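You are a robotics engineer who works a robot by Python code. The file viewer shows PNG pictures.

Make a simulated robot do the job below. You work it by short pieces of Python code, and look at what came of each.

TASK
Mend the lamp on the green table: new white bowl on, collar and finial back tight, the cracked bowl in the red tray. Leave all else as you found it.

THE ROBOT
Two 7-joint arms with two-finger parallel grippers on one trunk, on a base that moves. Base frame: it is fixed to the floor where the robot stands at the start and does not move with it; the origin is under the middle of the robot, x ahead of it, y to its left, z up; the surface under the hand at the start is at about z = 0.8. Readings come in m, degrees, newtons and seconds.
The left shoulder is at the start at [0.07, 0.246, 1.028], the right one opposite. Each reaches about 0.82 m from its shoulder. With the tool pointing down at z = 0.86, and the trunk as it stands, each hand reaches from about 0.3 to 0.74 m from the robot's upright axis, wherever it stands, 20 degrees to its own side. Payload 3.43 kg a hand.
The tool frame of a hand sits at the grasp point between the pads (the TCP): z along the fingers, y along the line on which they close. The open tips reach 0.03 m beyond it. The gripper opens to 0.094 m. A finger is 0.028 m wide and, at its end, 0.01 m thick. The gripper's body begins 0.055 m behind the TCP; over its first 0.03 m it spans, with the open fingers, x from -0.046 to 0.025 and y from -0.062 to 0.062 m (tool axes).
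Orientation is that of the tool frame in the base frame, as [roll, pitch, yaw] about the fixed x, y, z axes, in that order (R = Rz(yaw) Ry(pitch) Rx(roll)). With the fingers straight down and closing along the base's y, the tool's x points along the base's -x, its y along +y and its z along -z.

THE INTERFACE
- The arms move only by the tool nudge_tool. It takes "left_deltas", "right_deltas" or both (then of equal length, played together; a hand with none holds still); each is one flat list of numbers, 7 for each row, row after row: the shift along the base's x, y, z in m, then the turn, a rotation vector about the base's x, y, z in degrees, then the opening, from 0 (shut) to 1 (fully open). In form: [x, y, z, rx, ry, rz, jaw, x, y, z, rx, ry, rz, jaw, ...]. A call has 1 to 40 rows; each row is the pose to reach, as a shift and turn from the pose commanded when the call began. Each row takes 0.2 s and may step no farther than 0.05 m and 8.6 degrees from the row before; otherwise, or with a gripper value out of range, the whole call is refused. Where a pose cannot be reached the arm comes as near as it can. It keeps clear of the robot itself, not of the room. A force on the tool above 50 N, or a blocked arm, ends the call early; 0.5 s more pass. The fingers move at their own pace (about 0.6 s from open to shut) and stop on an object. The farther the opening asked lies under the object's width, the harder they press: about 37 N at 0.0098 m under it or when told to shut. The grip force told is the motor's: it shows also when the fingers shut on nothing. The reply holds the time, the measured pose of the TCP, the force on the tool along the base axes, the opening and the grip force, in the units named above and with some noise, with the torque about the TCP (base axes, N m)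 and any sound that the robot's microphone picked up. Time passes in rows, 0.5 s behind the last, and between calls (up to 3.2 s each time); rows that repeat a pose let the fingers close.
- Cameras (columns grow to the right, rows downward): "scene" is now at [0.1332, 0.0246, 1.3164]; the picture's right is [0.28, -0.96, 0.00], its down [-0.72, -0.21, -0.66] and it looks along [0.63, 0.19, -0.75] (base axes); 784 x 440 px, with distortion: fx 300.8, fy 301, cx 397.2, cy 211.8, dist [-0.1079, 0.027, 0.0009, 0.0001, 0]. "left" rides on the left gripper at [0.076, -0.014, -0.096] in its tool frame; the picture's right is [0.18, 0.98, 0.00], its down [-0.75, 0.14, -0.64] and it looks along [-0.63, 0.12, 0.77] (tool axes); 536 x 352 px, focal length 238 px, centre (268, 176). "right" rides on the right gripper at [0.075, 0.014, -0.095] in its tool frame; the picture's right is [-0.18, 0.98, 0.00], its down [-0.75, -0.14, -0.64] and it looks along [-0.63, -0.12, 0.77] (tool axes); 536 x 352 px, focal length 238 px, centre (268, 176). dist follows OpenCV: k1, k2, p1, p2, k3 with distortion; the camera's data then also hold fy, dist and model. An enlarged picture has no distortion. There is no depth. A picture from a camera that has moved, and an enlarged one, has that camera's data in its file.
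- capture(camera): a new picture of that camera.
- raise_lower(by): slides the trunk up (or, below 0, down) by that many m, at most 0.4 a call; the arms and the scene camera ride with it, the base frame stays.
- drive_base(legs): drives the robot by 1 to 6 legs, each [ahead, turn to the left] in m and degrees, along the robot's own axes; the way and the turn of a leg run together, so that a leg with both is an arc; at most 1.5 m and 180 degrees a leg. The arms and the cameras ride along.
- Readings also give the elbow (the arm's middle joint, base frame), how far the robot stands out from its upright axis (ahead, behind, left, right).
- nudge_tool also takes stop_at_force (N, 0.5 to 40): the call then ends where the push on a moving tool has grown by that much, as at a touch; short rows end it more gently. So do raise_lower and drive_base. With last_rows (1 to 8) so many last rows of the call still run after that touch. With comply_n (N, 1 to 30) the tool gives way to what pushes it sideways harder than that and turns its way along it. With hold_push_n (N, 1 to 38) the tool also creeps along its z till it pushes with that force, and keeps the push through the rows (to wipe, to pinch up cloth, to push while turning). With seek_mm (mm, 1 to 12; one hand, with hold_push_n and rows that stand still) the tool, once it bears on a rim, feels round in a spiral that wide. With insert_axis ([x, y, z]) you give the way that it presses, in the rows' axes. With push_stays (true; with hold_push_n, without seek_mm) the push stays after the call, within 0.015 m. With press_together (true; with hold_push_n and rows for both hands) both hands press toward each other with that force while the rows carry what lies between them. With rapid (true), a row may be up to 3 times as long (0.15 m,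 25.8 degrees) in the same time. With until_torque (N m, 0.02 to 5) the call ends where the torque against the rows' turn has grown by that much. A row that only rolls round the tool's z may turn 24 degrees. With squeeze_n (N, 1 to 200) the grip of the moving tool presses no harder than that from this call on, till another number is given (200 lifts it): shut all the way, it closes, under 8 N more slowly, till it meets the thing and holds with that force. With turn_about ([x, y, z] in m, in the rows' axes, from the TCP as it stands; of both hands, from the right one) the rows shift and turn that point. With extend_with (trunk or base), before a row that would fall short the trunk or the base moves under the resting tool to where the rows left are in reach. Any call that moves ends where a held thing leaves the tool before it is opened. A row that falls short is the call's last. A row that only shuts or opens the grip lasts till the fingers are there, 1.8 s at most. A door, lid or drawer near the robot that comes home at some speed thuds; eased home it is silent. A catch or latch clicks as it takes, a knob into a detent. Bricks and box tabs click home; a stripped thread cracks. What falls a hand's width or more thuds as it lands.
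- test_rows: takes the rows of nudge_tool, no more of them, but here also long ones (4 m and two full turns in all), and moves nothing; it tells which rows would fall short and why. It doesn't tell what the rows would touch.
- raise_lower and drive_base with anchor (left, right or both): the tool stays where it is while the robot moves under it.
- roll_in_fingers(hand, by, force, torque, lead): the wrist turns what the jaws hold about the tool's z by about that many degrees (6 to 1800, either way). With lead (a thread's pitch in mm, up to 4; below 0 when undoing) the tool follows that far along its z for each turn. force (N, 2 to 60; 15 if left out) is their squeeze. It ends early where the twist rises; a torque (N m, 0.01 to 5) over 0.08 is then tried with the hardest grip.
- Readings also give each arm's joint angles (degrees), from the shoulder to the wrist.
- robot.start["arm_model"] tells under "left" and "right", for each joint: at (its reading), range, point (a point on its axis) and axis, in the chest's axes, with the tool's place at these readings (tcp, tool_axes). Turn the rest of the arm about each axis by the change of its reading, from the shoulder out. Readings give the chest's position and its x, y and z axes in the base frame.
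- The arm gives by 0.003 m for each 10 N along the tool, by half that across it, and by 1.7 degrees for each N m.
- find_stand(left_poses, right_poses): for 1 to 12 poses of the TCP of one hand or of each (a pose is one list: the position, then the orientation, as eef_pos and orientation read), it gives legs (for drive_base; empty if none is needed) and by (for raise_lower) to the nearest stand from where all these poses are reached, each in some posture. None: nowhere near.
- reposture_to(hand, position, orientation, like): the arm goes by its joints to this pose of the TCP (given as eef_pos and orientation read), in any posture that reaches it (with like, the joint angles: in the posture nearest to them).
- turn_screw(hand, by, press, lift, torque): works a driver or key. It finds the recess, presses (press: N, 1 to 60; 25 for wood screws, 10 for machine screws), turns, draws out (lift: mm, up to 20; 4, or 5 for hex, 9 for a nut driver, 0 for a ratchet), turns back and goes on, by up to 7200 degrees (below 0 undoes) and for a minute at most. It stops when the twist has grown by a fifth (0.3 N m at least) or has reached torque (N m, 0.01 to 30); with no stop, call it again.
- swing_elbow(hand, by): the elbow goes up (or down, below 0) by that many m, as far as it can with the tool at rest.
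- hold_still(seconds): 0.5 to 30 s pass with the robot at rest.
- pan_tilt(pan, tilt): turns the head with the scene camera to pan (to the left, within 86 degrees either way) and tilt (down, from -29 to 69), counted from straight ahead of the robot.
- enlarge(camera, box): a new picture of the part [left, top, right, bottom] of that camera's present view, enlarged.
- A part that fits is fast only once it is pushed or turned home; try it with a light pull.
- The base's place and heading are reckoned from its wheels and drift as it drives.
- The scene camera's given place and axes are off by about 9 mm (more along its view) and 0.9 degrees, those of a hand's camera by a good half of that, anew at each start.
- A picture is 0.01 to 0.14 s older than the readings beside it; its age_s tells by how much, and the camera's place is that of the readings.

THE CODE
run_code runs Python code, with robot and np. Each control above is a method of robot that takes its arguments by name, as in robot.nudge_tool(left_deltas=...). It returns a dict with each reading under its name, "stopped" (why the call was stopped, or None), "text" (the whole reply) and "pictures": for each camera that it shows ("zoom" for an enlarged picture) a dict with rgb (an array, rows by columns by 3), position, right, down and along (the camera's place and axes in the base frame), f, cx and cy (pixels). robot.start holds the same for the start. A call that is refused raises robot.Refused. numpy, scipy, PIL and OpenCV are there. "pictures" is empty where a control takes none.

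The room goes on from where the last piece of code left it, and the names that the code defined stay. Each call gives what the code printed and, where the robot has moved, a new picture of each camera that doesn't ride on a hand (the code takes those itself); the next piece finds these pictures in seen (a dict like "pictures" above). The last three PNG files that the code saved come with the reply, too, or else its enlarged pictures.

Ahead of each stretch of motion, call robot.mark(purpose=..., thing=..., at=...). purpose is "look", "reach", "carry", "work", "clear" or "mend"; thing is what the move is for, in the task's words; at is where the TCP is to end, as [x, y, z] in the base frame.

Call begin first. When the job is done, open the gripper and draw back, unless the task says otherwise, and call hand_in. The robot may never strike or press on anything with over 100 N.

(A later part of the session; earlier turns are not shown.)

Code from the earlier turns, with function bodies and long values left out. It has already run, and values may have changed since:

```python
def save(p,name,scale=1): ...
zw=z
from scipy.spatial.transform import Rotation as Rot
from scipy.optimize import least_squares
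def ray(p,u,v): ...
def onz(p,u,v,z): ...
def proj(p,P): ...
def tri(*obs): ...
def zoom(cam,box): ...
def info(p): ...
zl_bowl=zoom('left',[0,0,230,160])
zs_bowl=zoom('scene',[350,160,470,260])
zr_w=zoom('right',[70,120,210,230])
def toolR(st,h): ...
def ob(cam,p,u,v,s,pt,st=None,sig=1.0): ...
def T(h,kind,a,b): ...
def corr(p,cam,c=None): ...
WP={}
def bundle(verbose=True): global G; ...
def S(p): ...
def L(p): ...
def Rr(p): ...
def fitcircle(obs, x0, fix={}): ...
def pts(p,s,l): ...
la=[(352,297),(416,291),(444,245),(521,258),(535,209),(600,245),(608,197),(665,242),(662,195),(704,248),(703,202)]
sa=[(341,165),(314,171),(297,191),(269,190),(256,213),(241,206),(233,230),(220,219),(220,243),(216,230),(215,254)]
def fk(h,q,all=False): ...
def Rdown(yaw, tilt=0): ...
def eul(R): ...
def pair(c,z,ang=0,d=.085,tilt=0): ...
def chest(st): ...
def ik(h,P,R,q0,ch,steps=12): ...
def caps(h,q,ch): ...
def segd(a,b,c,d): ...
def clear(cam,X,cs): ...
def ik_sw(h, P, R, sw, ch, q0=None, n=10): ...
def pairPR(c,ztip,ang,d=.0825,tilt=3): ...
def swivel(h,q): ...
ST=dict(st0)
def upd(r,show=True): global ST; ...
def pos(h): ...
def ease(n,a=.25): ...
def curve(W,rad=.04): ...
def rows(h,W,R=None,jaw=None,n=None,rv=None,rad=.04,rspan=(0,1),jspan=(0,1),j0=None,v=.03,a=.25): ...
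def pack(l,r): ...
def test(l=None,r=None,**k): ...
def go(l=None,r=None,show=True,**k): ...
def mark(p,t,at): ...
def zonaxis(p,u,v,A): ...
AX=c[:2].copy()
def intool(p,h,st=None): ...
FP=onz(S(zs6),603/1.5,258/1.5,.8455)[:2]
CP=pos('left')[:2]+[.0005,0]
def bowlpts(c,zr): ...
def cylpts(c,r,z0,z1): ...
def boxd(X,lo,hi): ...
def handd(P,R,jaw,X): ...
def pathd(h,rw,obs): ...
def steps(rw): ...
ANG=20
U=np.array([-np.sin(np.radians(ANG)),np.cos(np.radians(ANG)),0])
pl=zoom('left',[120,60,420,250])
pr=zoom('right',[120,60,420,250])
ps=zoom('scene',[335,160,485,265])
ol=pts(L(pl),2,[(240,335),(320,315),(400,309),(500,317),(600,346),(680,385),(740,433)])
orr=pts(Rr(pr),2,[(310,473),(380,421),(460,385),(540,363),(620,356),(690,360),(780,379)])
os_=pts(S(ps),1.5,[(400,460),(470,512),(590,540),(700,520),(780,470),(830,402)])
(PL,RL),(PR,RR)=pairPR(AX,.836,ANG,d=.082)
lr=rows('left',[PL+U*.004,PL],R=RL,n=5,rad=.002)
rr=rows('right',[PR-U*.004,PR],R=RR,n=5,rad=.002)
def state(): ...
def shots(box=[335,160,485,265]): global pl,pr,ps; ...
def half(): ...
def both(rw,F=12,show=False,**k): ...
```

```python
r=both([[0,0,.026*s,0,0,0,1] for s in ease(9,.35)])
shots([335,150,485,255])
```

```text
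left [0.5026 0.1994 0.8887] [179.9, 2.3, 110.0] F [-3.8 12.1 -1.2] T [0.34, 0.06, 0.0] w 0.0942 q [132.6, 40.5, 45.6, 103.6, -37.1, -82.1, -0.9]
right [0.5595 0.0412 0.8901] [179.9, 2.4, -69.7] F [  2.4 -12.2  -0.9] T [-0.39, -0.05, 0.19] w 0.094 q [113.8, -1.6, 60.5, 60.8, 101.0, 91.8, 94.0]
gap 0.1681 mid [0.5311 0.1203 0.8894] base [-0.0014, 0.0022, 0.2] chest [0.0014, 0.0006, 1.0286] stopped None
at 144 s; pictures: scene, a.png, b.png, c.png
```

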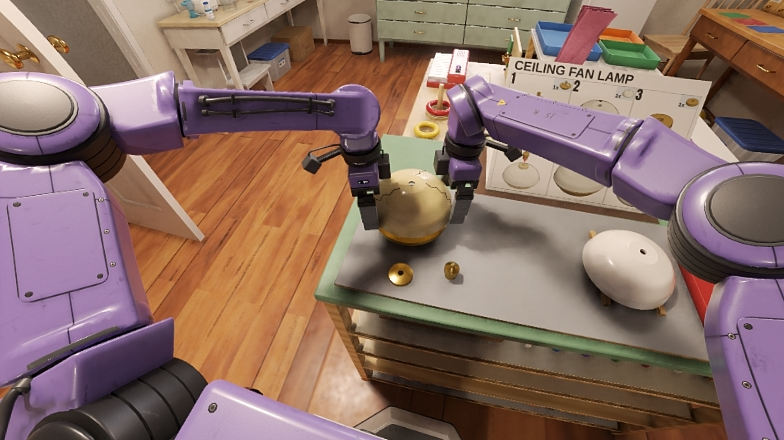

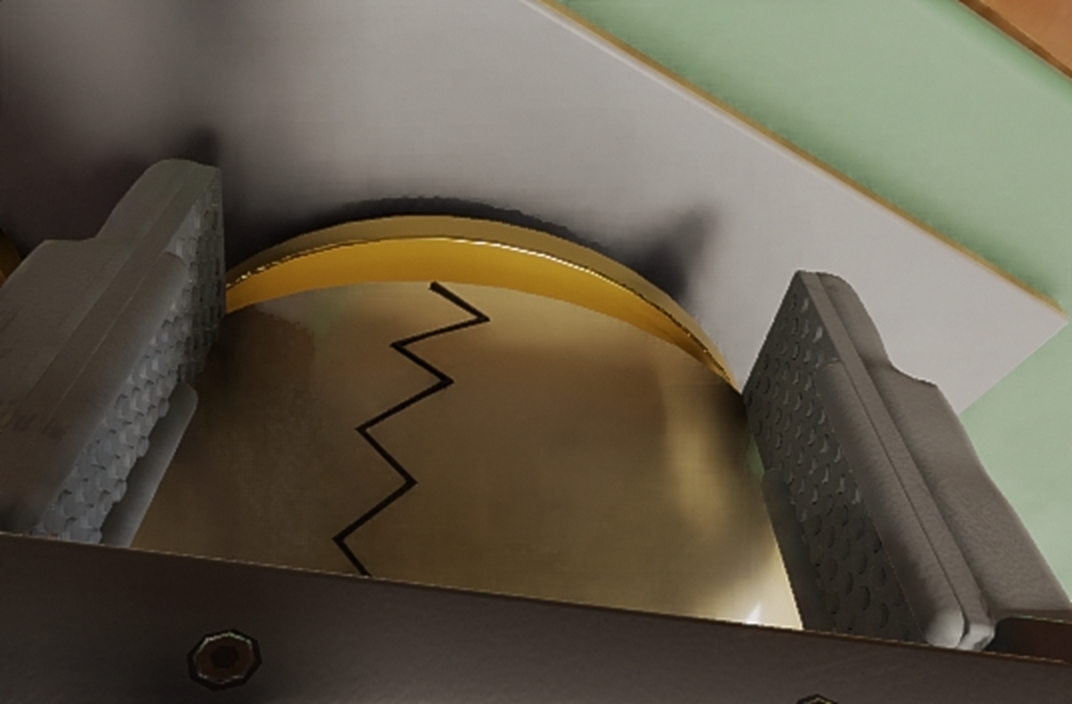

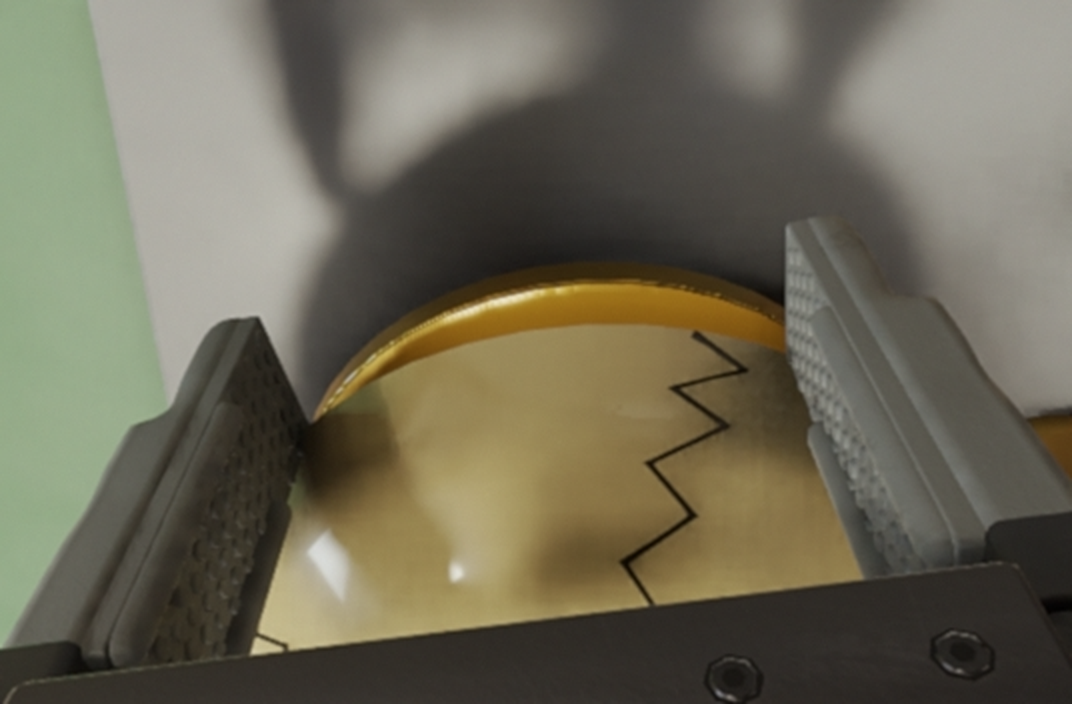

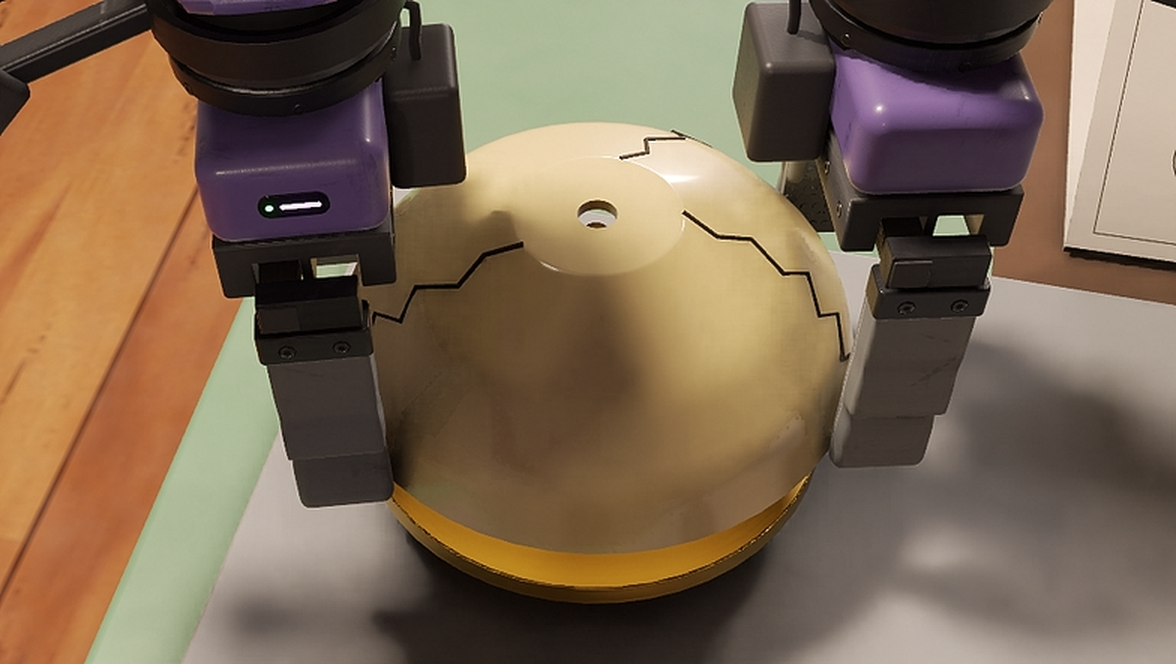

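```python
def mid(): return (pos('left')+pos('right'))/2
def brows(W,yaw=0,n=None,rad=.04,v=.02,rspan=(0,1),a=.3):
    P0=mid(); f,Ln=curve([P0]+list(W),rad)
    n=n or int(max(3,np.ceil(Ln/v*1.35)))
    return np.array([[*(f(min(s,1))-P0),0,0,yaw*np.clip((s-rspan[0])/(rspan[1]-rspan[0]),0,1),1] for s in ease(n,a)])
m=mid()
rw=brows([(m[0],m[1],.972),(.52,-.06,.972)],rad=.035)
print(steps(rw),len(rw)); t=robot.test_rows(**pack(rw,rw))['text']; print(t)
if t.startswith('every'):
    mark('carry','cracked bowl',pos('left')+rw[-1,:3])
    r=both(rw)
    zs9=zoom('scene',[350,160,470,260]); save(zs9,'a.png',1.5)
    pl=zoom('left',[120,60,420,250]); save(pl,'b.png',2)
    sc_a=robot.capture(camera='scene')['pictures']['scene']; save(sc_a,'c.png',1.5)
```

```text
(np.float64(0.02), np.float64(0.0)) 17
every row is in reach
left [0.4963 0.004  0.9745] [179.9, 3.1, 110.1] F [ 0.2 -0.3 -0.7] T [-0.01, -0.01, 0.0] w 0.0941 q [136.0, 9.3, 54.5, 85.0, -14.8, -86.3, 9.2]
right [ 0.5418 -0.1236  0.9734] [-179.9, 3.3, -69.9] F [0.2 0.4 1. ] T [0.01, 0.01, 0.02] w 0.094 q [128.7, 26.1, 57.6, 83.0, 98.6, 98.4, 84.2]
gap 0.1355 mid [ 0.5191 -0.0598  0.974 ] base [-0.0014, 0.0022, 0.2] chest [0.0011, 0.0003, 1.0286] stopped None
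at 148 s; pictures: scene, a.png, b.png, c.png
```

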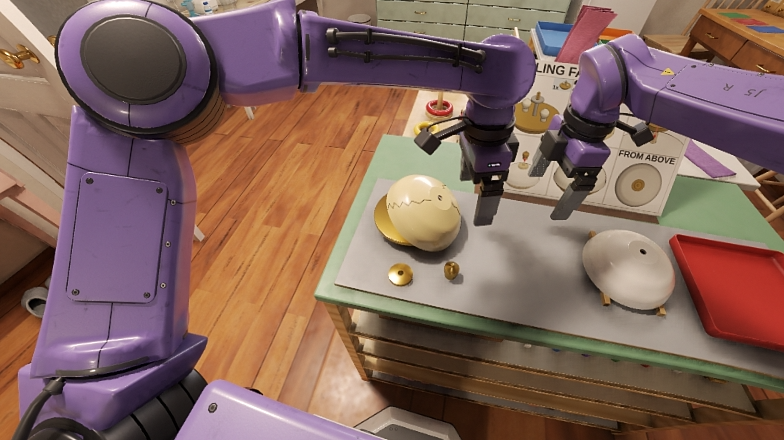

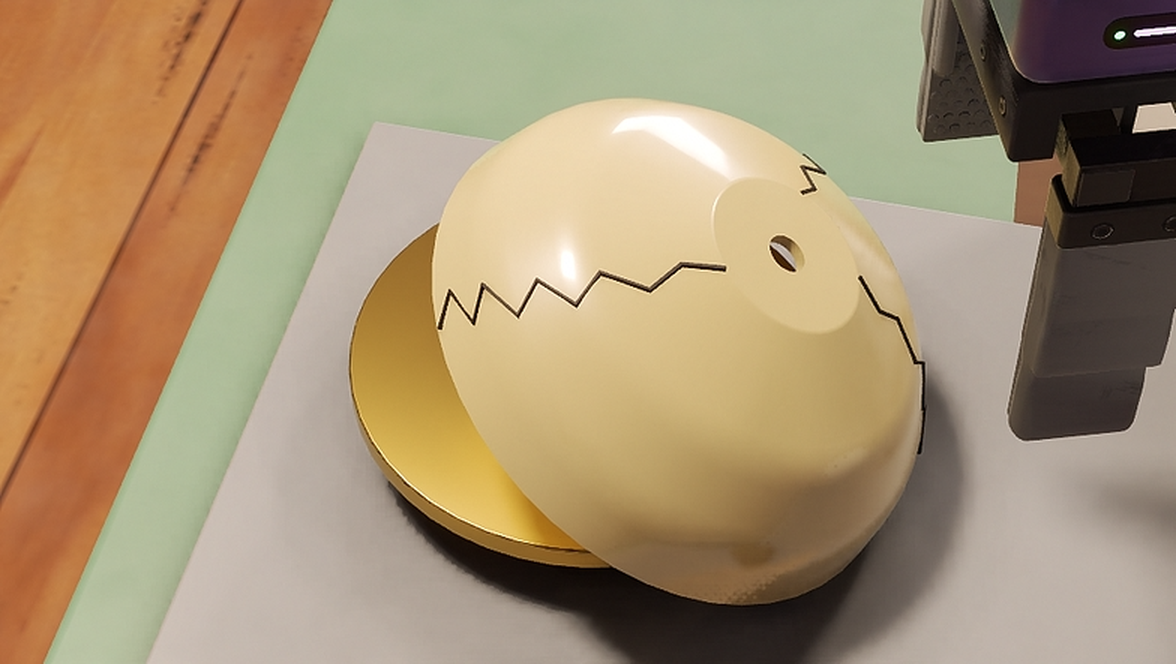

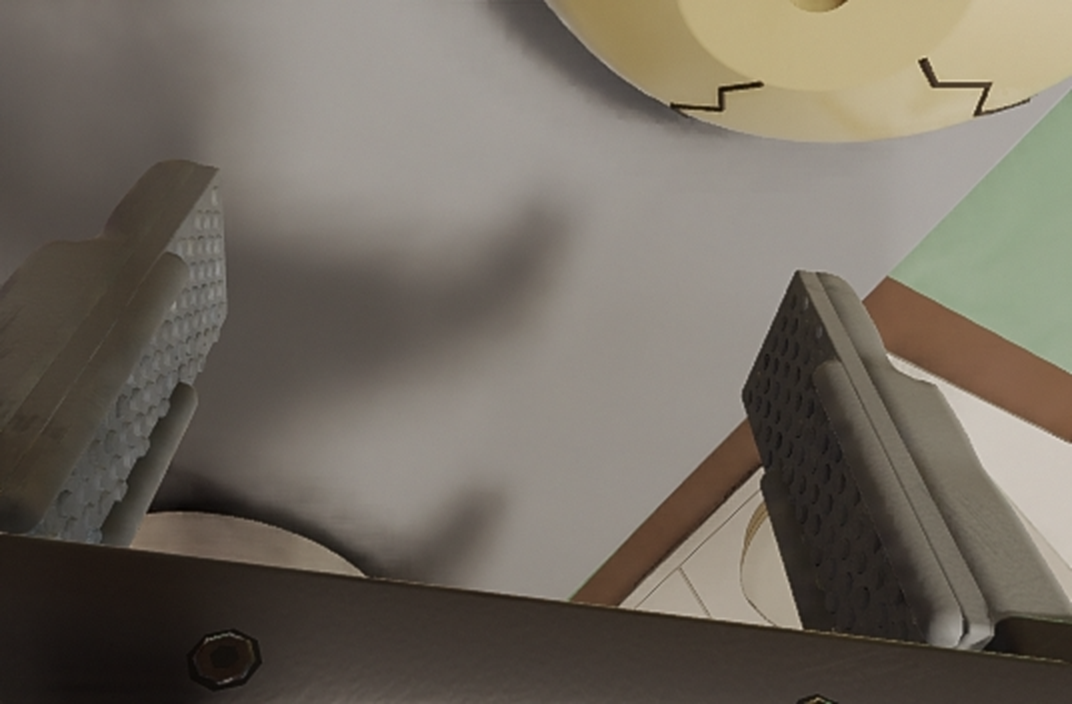

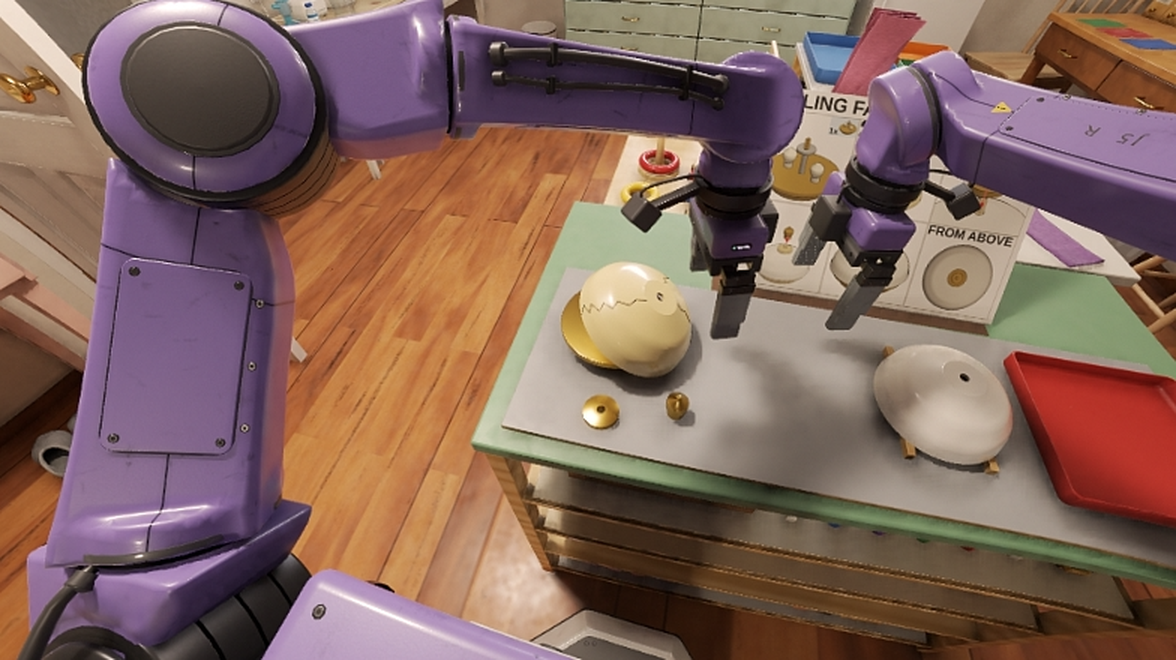

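```python
print(ST['text'])
AX0=np.array([.5294,.122])
CK=np.array([tri((L(zl_bowl),u/2,v/2),(S(zs_bowl),u2,v2))[0] for (u,v),(u2,v2) in zip(la,sa)])-[*AX0,.839]
ck=np.array([(725,269),(682,265),(650,289),(602,272),(576,304),(538,281),(518,316),(484,285),(473,323),(450,290),(440,329)])/1.5
a=S(zs9)
def circres(p,uv,C,R,z,r):
    out=[]
    for u,v in uv:
        o,d=ray(p,u,v); o=R.T@(o-C); d=R.T@d; X=o+d*(z-o[2])/d[2]; out.append((np.linalg.norm(X[:2])-r)*min(1,abs(d[2])*1.5))
    return np.array(out)
rimuv=np.array([(447,360),(470,415),(500,465),(545,518),(600,558),(660,588),(720,604)])/1.5
flatuv=np.array([(713,220),(757,177),(800,192),(858,275),(858,305),(820,332),(770,317),(728,270)])/1.5
flatl=np.array([(682,10),(720,62),(790,88),(860,88),(925,60),(970,10)])/2
def res(x):
    C=x[:3];R=Rot.from_rotvec(x[3:]).as_matrix()
    return np.concatenate([(proj(a,C+CK@R.T)-ck).ravel(),proj(a,C+R@[0,0,.0582])[0]-np.array([787,253])/1.5,circres(a,rimuv,C,R,0,.0837)*2000,circres(a,flatuv,C,R,.0582,.0256)*2000,circres(L(pl),flatl,C,R,.0582,.0256)*1000])
s=least_squares(res,[.52,.09,.86,.5,-.2,0],x_scale=[1e-3]*3+[1e-2]*3)
BC=s.x[:3];BRm=Rot.from_rotvec(s.x[3:]).as_matrix();BN=BRm[:,2]
print(s.fun.round(1));print('centre',BC,'axis',BN,'tilt',np.degrees(np.arccos(BN[2])),'towards',np.degrees(np.arctan2(BN[1],BN[0])),'lowest',BC[2]-.0837*np.hypot(*BN[:2]))
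print('pan',fitcircle(pts(a,1.5,[(435,226),(385,272),(352,340),(355,410),(400,482),(480,530),(580,551)]),[.53,.12,.832,.08],{0:AX[0],1:AX[1]}), fitcircle(pts(a,1.5,[(435,226),(385,272),(352,340),(355,410),(400,482),(480,530),(580,551)]),[.53,.12,.832,.08],{2:.835}))
pL=robot.capture(camera='left')['pictures']['left']; save(pL,'a.png',2)
pR=robot.capture(camera='right')['pictures']['right']; save(pR,'b.png',2)
z=zoom('scene',[370,250,480,295]); save(z,'c.png',1.5)
```

```text
time_s: 147.8
left_eef_pos: [0.4963, 0.004, 0.9745]
left_orientation: [179.9, 3.1, 110.1]
left_contact_force: [0.2, -0.3, -0.7]
left_wrist_torque: [-0.01, -0.01, 0.0]
left_gripper_width: 0.0941
left_finger_force: 0.1
left_joint angles: [136.0, 9.3, 54.5, 85.0, -14.8, -86.3, 9.2]
left_elbow: [0.2837, 0.2673, 1.2246]
right_eef_pos: [0.5418, -0.1236, 0.9734]
right_orientation: [-179.9, 3.3, -69.9]
right_contact_force: [0.2, 0.4, 1.0]
right_wrist_torque: [0.01, 0.01, 0.02]
right_gripper_width: 0.094
right_finger_force: 0.1
right_joint angles: [128.7, 26.1, 57.6, 83.0, 98.6, 98.4, 84.2]
right_elbow: [0.2935, -0.3483, 1.1854]
left joints allow a turn about the tool's z of: [240.0, -160.0]
right joints allow a turn about the tool's z of: [90.0, -250.0]
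trunk travel left (down, up): [-0.609, 0.231]
robot x, y, heading: [-0.0014, 0.0022, 0.2]
stands out: [0.607, 0.272, 0.343, 0.431]
chest position: [0.0011, 0.0003, 1.0286]
chest axes: [[1.0, 0.0, -0.0002], [0.0, 1.0, 0.0001], [0.0002, -0.0001, 1.0]]
head pan, tilt: [16.5, 48.8]
[ 0.5  0.5 -0.6  0.3 -0.   1.4 -1.7  1.2 -0.5  1.1 -1.  -0.4 -0.9 -0.2
 -0.8 -0.5 -0.5 -0.  -0.2  0.1 -1.6 -0.2  1.1  0.5  1.2  1.3  2.1  3.1
  1.2  0.8  1.5  0.9  0.3 -1.  -1.4  0.1 -0.3  0.4 -0.3 -1.1  1.1  2.2
  3.7  3.7  2.8]
centre [0.523  0.0921 0.8554] axis [ 0.0085 -0.515   0.8571] tilt 31.004284363158078 towards -89.05028862262427 lowest 0.8122718371609745
pan (array([0.5305, 0.121 , 0.8354, 0.0776]), np.float64(0.0007310569406318163)) (array([0.5302, 0.1221, 0.835 , 0.0768]), np.float64(0.0005098277391427652))
at 148 s; pictures: a.png, b.png, c.png
```

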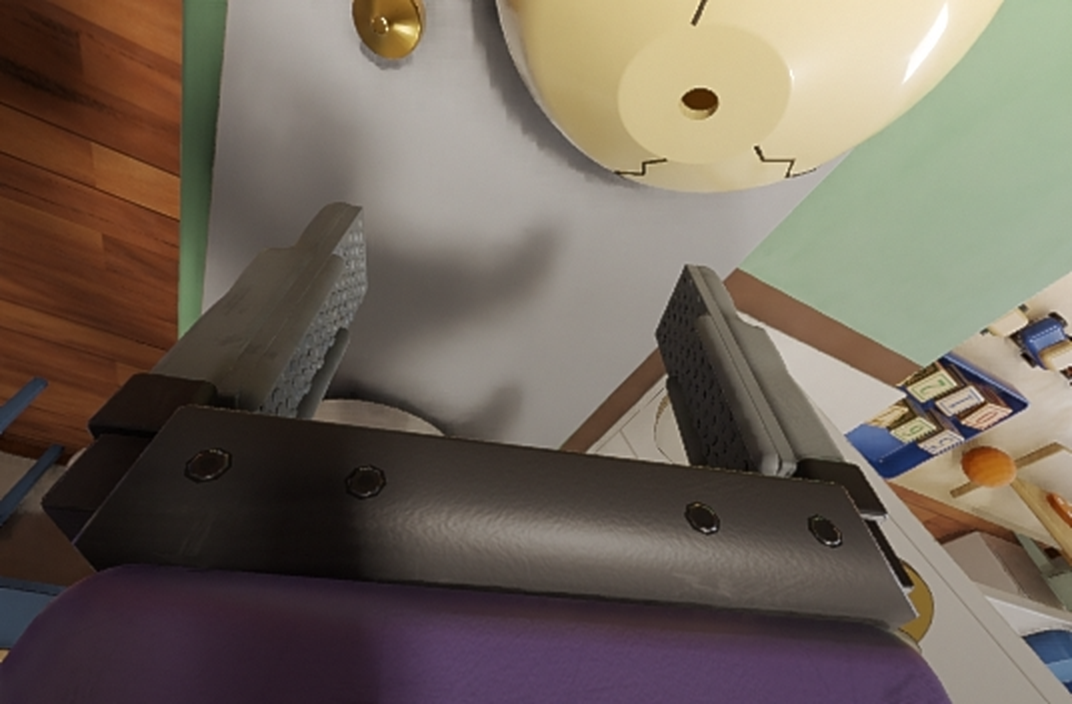

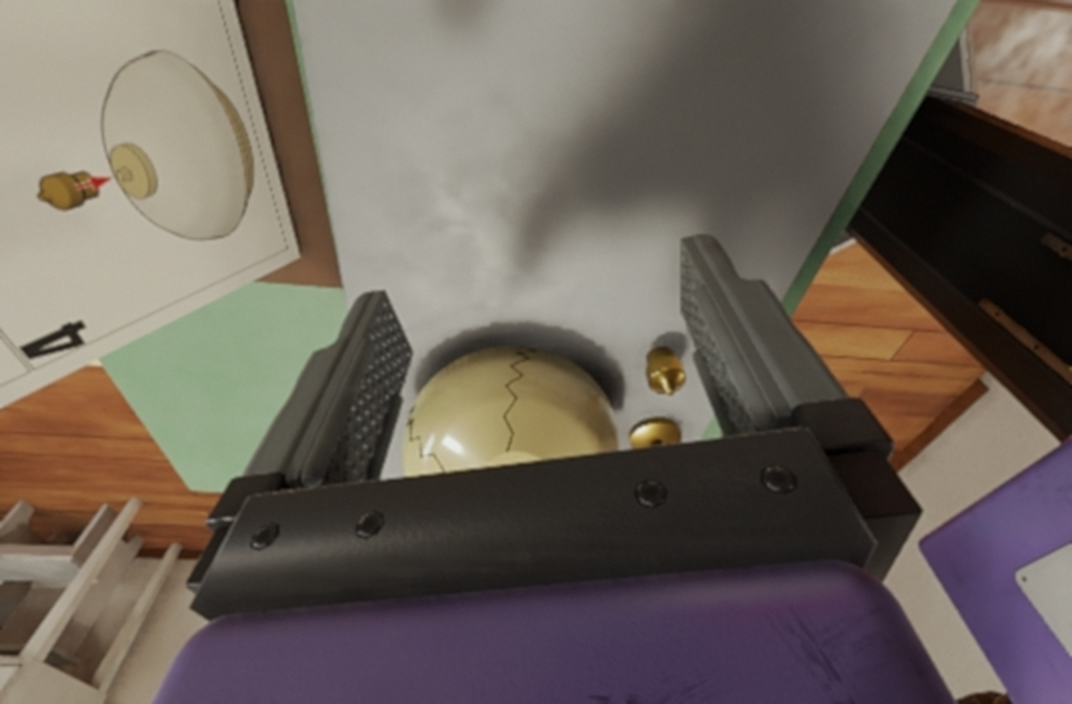

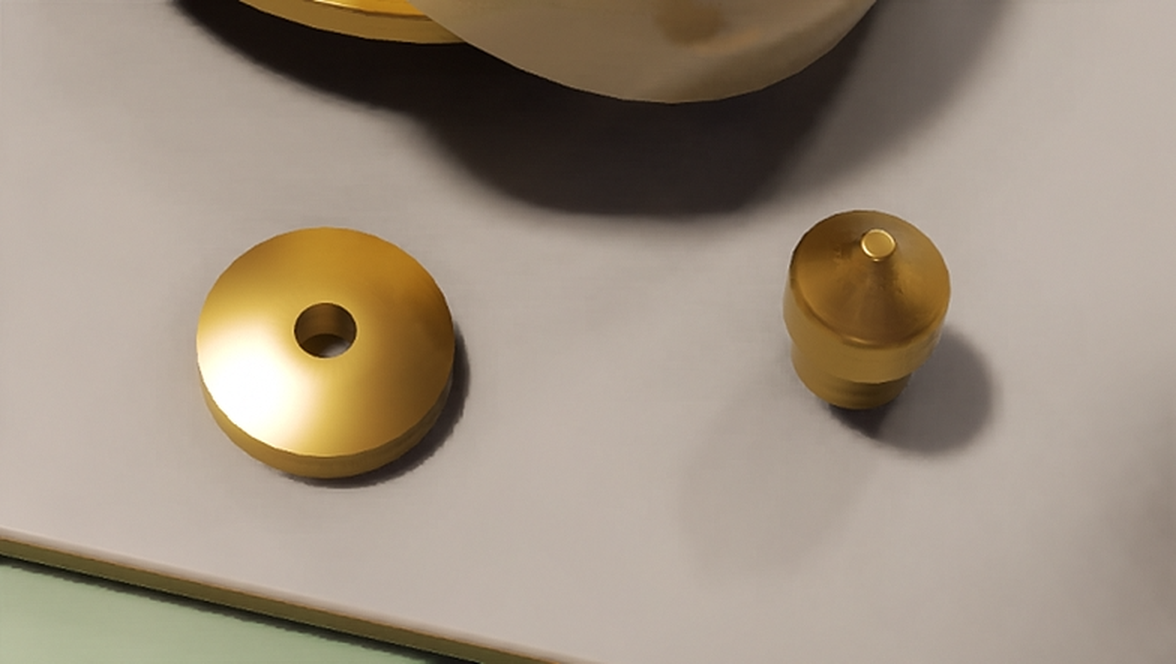

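```python
zr_b=zoom('right',[180,150,350,250]); save(zr_b,'a.png',2)
zl_b=zoom('left',[230,0,510,110]); save(zl_b,'b.png',2)
zs_parts=z
mark('look','red tray',pos('right'))
r=upd(robot.pan_tilt(pan=-65,tilt=40),False)
sc_r=robot.capture(camera='scene')['pictures']['scene']; save(sc_r,'c.png',1.5)
```

```text
at 150 s; pictures: scene, a.png, b.png, c.png
```

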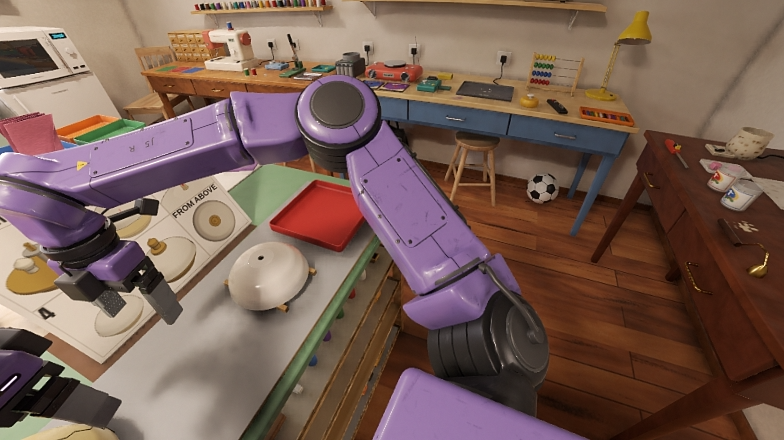

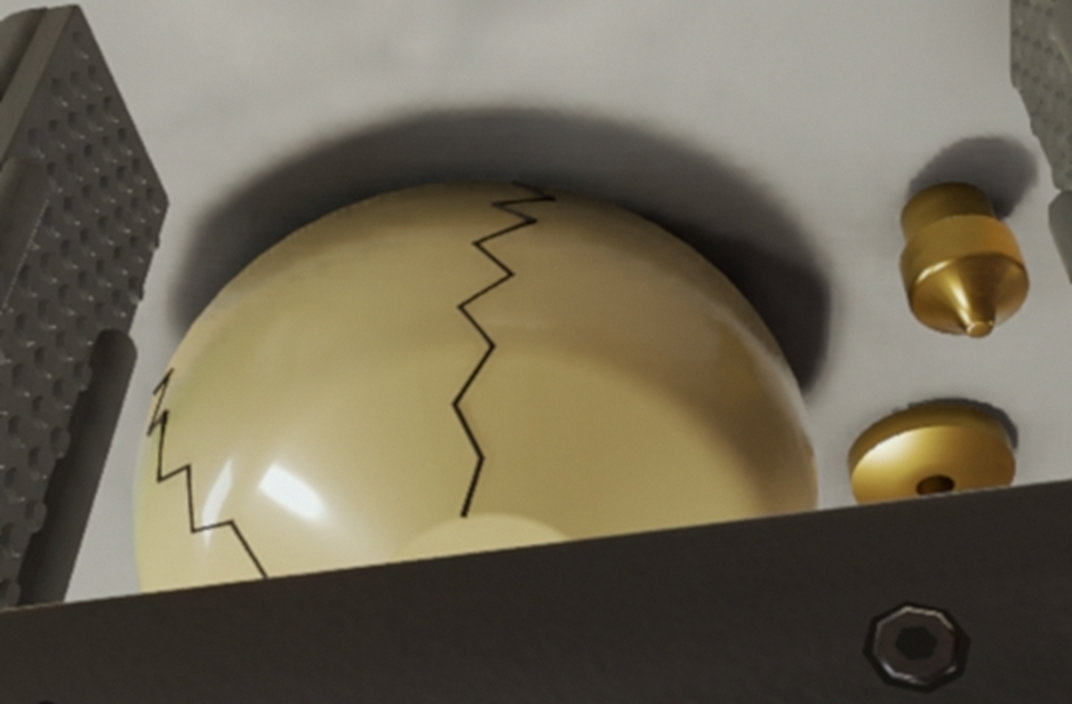

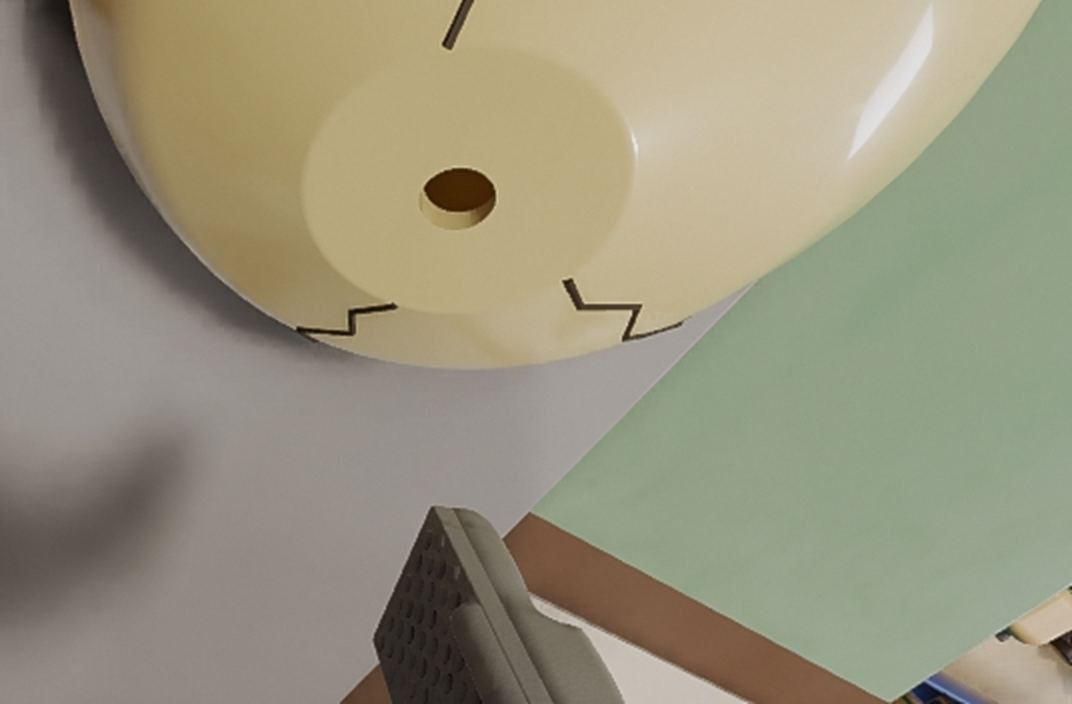

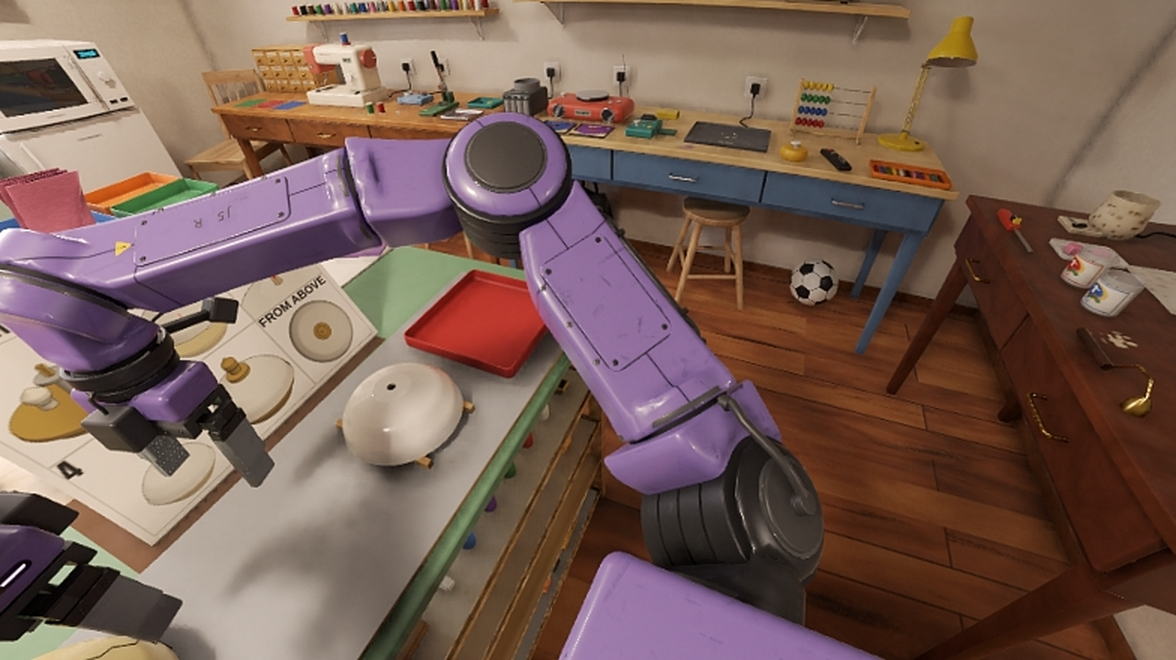

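```python
a=S(sc_r)
print('far leg foot',onz(a,890/1.5,392/1.5,0))
for z in (.7,.75,.8): print(z,[onz(a,u/1.5,v/1.5,z)[:2] for u,v in [(966,196),(1080,390),(1170,530)]])
zt2=zoom('scene',[255,165,385,262]); save(zt2,'a.png',1.5)
zw2=zoom('scene',[212,232,328,318]); save(zw2,'b.png',1.5)
```

```text
far leg foot [-0.478  -1.5551  0.    ]
0.7 [array([-0.4878, -1.8608]), array([-0.5396, -0.9337]), array([-0.5571, -0.6542])]
0.75 [array([-0.4419, -1.7195]), array([-0.4896, -0.8659]), array([-0.5058, -0.6085])]
0.8 [array([-0.3961, -1.5782]), array([-0.4396, -0.7981]), array([-0.4544, -0.5629])]
at 150 s; pictures: a.png, b.png
```

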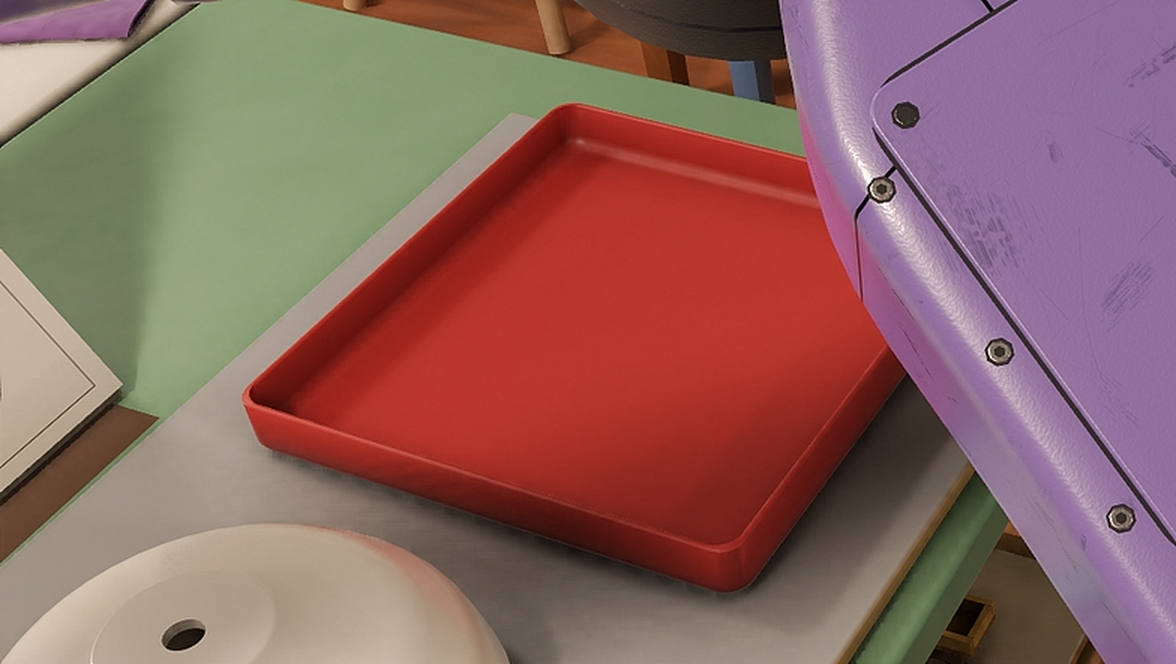

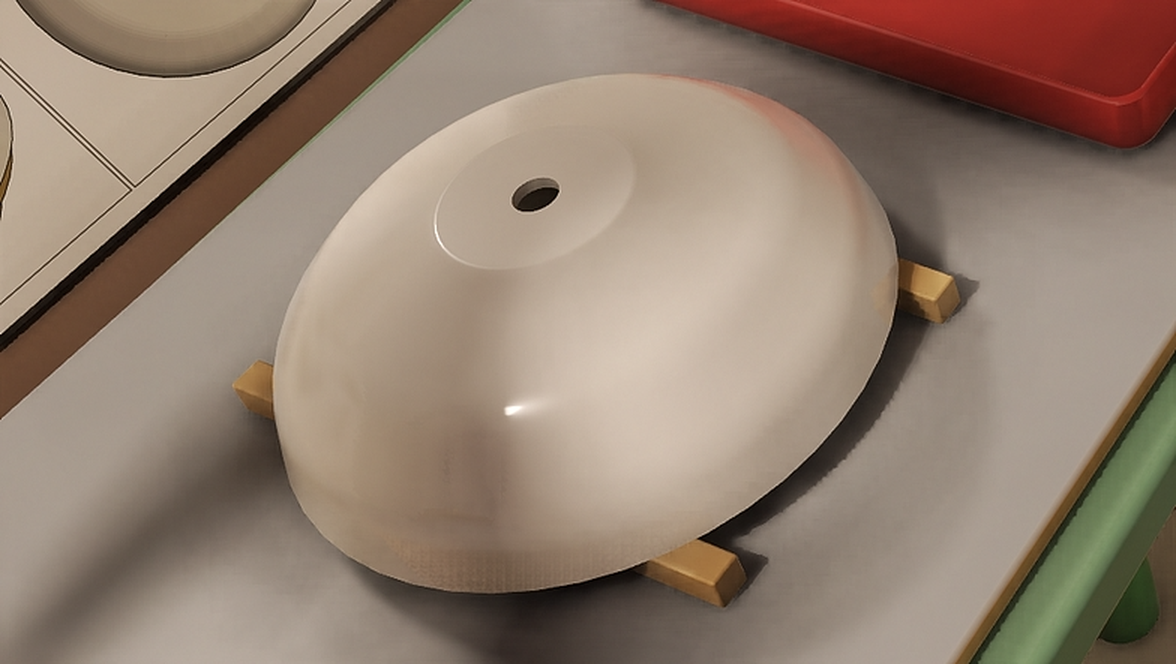

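```python
a=S(zt2)
TA=np.radians(2.5); Rt=np.array([[np.cos(TA),np.sin(TA)],[-np.sin(TA),np.cos(TA)]])
for z in (.828,.833):
    print(z,{n:[Rt@onz(a,u/1.5,v/1.5,z)[:2] for u,v in l] for n,l in dict(left=[(260,406),(700,547)],far=[(256,381),(550,114)],right=[(590,105),(805,158)],near=[(748,533),(887,350)]).items()})
print('left wall foot',[Rt@onz(a,u/1.5,v/1.5,.809)[:2] for u,v in [(280,451),(710,587)]])
print('white hole',tri((S(zw2),536/1.5,194/1.5),(S(zw),641/1.5,213/1.5),(Rr(zr_w),476/2,547/2)),onz(S(zw2),536/1.5,194/1.5,.883))
print('slat top',tri((S(zw2),714/1.5,584/1.5),(S(zw),405/1.5,512/1.5)),onz(S(zw2),724/1.5,607/1.5,.808),zonaxis(S(zw2),714/1.5,584/1.5,onz(S(zw2),724/1.5,607/1.5,.808)[:2]))
print('slats',[onz(S(zw2),u/1.5,v/1.5,.823) for u,v in [(714,584),(735,556),(232,385),(258,361),(935,300),(952,278)]])
# refine bowl pose with second crack seen by right camera
c2=np.array([(463,517),(482,458),(455,405),(493,345),(460,306),(513,273),(475,243),(535,221),(494,204),(553,198),(515,183)])/2
a9=S(zs9)
def res(x):
    C=x[:3];R=Rot.from_rotvec(x[3:6]).as_matrix(); R2=R@Rot.from_euler('z',x[6]).as_matrix(); H=C+R@[0,0,.0582]
    return np.concatenate([(proj(a9,C+CK@R.T)-ck).ravel(),proj(a9,H)[0]-np.array([787,253])/1.5,circres(a9,rimuv,C,R,0,.084)*2000,
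       (proj(Rr(zr_b),C+CK@R2.T)-c2).ravel()*.5,(proj(L(zl_b),H)[0]-np.array([457,198])/2),(proj(L(zl_b),C+R@CK[0])[0]-np.array([447,48])/2)])
s=min((least_squares(res,[*BC,*Rot.from_matrix(BRm).as_rotvec(),k],x_scale=[1e-3]*3+[1e-2]*4) for k in (2,-2)),key=lambda s:s.cost)
BC=s.x[:3];BRm=Rot.from_rotvec(s.x[3:6]).as_matrix();BN=BRm[:,2]; CK2=CK@Rot.from_euler('z',s.x[6]).as_matrix().T
print(np.abs(s.fun).max());print('centre',BC,'axis',BN,'tilt',np.degrees(np.arccos(BN[2])),'towards',np.degrees(np.arctan2(BN[1],BN[0])),'lowest',BC[2]-.0837*np.hypot(*BN[:2]))
def bowlframe(N,u=None):
    if u is None: u=np.array([-N[0],-N[1],0.])
    y=u-N*(u@N); y/=np.linalg.norm(y); return np.stack([np.cross(y,N),y,N],1)
def handon(C,F,side,tilt,below,gap=0.):
    # finger's inner edge passes through the rim point, tip 'below' past the rim
    R=F@Rdown(90*side,tilt); P=C+F@np.array([0,side*(.0693+gap),0])
    return P+R@np.array([.0135,0,below-.0304]),R
F=bowlframe(BN)
HL=handon(BC,F,1,10,.010); HR=handon(BC,F,-1,-12,0.)
for P,R in (HL,HR): print(P,np.round(eul(R),1),[ (P+R@[sx*.0135,0,.0304]) for sx in (-1,1)])
for th in (10,17,24):
    c=(np.array([.025,-.225,1.029]),Rot.from_euler('z',th,degrees=True).as_matrix()); cam=c[0]+c[1]@[.133,.02,.287]
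    for sw in (35,60):
        ql=ik_sw('left',*HL,sw,c,q0=[130,30,45,100,-30,-80,0]); qr=ik_sw('right',*HR,sw,c,q0=[115,5,55,70,100,88,95])
        print(th,sw,[q.round() for q in ql],[q.round() for q in qr], [round(clear(cam,BC,caps(h,q[0],c)),3) for h,q in (('left',ql),('right',qr)) if q])
```

```text
0.828 {'left': [array([ 0.6002, -0.47  ]), array([ 0.4086, -0.4675])], 'far': [array([ 0.6112, -0.4807]), array([ 0.6101, -0.6722])], 'right': [array([ 0.5973, -0.6846]), array([ 0.487 , -0.6832])], 'near': [array([ 0.3966, -0.4794]), array([ 0.3959, -0.5832])]}
0.833 {'left': [array([ 0.5951, -0.4662]), array([ 0.4054, -0.4637])], 'far': [array([ 0.606 , -0.4768]), array([ 0.6049, -0.6663])], 'right': [array([ 0.5923, -0.6787]), array([ 0.483 , -0.6772])], 'near': [array([ 0.3935, -0.4754]), array([ 0.3929, -0.5782])]}
left wall foot [array([ 0.5953, -0.4672]), array([ 0.4074, -0.4668])]
white hole (array([ 0.5149, -0.3187,  0.8801]), [np.float64(0.0006078670827735403), np.float64(0.0005831451788961817), np.float64(0.00023232001416789258)]) [ 0.5113 -0.317   0.883 ]
slat top (array([ 0.4303, -0.2691,  0.8169]), [np.float64(5.368774825919642e-05), np.float64(5.368774825952636e-05)]) [ 0.429  -0.2681  0.808 ] [ 0.4289 -0.2683  0.8189]
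slats [array([ 0.4262, -0.2668,  0.823 ]), array([ 0.4267, -0.2755,  0.823 ]), array([ 0.5944, -0.2599,  0.823 ]), array([ 0.5945, -0.2689,  0.823 ]), array([ 0.4301, -0.3658,  0.823 ]), array([ 0.4305, -0.3744,  0.823 ])]
9.092277650013273
centre [0.5243 0.0927 0.8531] axis [ 0.0267 -0.5185  0.8546] tilt 31.28006535467117 towards -87.04931177218613 lowest 0.8095939255194194
[0.521  0.157  0.9129] [180.  -21.3  93. ] [array([0.5211, 0.1555, 0.8797]), array([0.5198, 0.1806, 0.8895])]
[0.5285 0.0108 0.8413] [-180.    19.3  -87. ] [array([0.5274, 0.0336, 0.8171]), array([0.5287, 0.0081, 0.8082])]
10 35 [array([140.,  24.,  27.,  91., -35., -86., -36.])] [array([117., -13.,  46.,  62., 138.,  58., 128.])] [np.float64(0.062), np.float64(0.033)]
10 60 [array([ 126.,   39.,   51.,   91.,  -46., -107.,  -21.])] [array([105.,  -6.,  65.,  62., 106.,  68., 136.])] [np.float64(0.062), np.float64(0.033)]
17 35 [array([133.,  16.,  34.,  82., -33., -89., -38.])] [array([121.,  -4.,  44.,  74., 137.,  52., 134.])] [np.float64(0.06), np.float64(0.035)]
17 60 [array([ 119.,   28.,   58.,   82.,  -46., -108.,  -24.])] [array([108.,   6.,  64.,  74., 104.,  64., 144.])] [np.float64(0.06), np.float64(0.035)]
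24 35 [array([127.,   7.,  40.,  71., -31., -92., -41.])] [array([125.,   5.,  41.,  84., 136.,  47., 140.])] [np.float64(0.058), np.float64(0.038)]
24 60 [array([ 114.,   17.,   62.,   71.,  -45., -109.,  -28.])] [array([111.,  17.,  61.,  84., 102.,  61., 150.])] [np.float64(0.058), np.float64(0.038)]
at 150 s; pictures: none, as the robot has not moved
```

```python
state()
mark('mend','cracked bowl',HL[0])
lr=rows('left',[(.50,.10,.99)],n=7); rr=rows('right',[(.52,-.13,.99)],n=7)
r=go(lr,rr,show=False)
r=upd(robot.drive_base(legs=[[0,-84],[.228,0],[0,101]]))
r=upd(robot.pan_tilt(pan=8,tilt=48.8),False)
sc=robot.capture(camera='scene')['pictures']['scene']
def zat(P,w=60,h=None,cam='scene'):
    p=robot.capture(camera=cam)['pictures'][cam]; u,v=proj(corr(p,cam),P)[0]; h=h or w*.57
    H,W=p['rgb'].shape[:2]
    return zoom(cam,[int(max(0,u-w)),int(max(0,v-h)),int(min(W,u+w)),int(min(H,v+h))])
zA=zat([.525,.1,.86],65,45); save(zA,'a.png',1.5)
zB=zat([.39,.11,.82],70); save(zB,'b.png',1.5)
zC=zat([.515,-.32,.85],80,55); save(zC,'c.png',1.5)
print(proj(S(zA),BC+BRm@[0,0,.0582])*1.5,proj(S(zB),[[*FP,.8455],[*CP,.818],WP['bNL']])*1.5,proj(S(zC),[.5149,-.3187,.880])*1.5)
```

```text
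left [0.4963 0.0039 0.9745] [179.9, 3.1, 110.0] F [ 0.  -0.3  0.8] T [0.0, 0.01, -0.02] w 0.0941 q [136.0, 9.3, 54.5, 85.0, -14.9, -86.2, 9.1]
right [ 0.5417 -0.1236  0.9733] [-179.9, 3.3, -69.9] F [ 0.2 -0.7  0.4] T [-0.03, 0.0, -0.02] w 0.094 q [128.7, 26.1, 57.6, 83.0, 98.6, 98.4, 84.2]
gap 0.1353 mid [ 0.519  -0.0599  0.9739] base [-0.0014, 0.0022, 0.2] chest [0.0011, 0.0003, 1.0286] stopped None
time_s: 161.4
left_eef_pos: [0.46, 0.0123, 0.9894]
left_orientation: [179.9, 3.2, 126.7]
left_contact_force: [0.3, 0.1, -0.2]
left_wrist_torque: [-0.02, -0.01, -0.01]
left_gripper_width: 0.0941
left_finger_force: 0.0
left_joint angles: [140.7, 23.6, 50.0, 93.5, -17.1, -88.9, 3.8]
left_elbow: [0.1586, 0.177, 1.2278]
right_eef_pos: [0.5445, -0.2011, 0.9898]
right_orientation: [-180.0, 3.5, -53.2]
right_contact_force: [0.0, 0.4, 0.4]
right_wrist_torque: [-0.03, 0.01, 0.02]
right_gripper_width: 0.094
right_finger_force: 0.0
right_joint angles: [132.2, 29.4, 57.9, 88.2, 98.6, 99.8, 85.4]
right_elbow: [0.3773, -0.4983, 1.198]
trunk travel left (down, up): [-0.61, 0.23]
robot x, y, heading: [0.0088, -0.224, 16.7]
stands out: [0.585, 0.272, 0.419, 0.446]
chest position: [0.01, -0.2265, 1.0293]
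chest axes: [[0.9579, 0.2873, -0.0001], [-0.2873, 0.9579, 0.0003], [0.0002, -0.0002, 1.0]]
head pan, tilt: [-65.0, 40.0]
[[699.3753 267.2597]] [[995.23   298.2097]
 [634.6678 322.0078]
 [155.8402 345.7793]] [[599.2821 269.9133]]
at 163 s; pictures: scene, a.png, b.png, c.png
```

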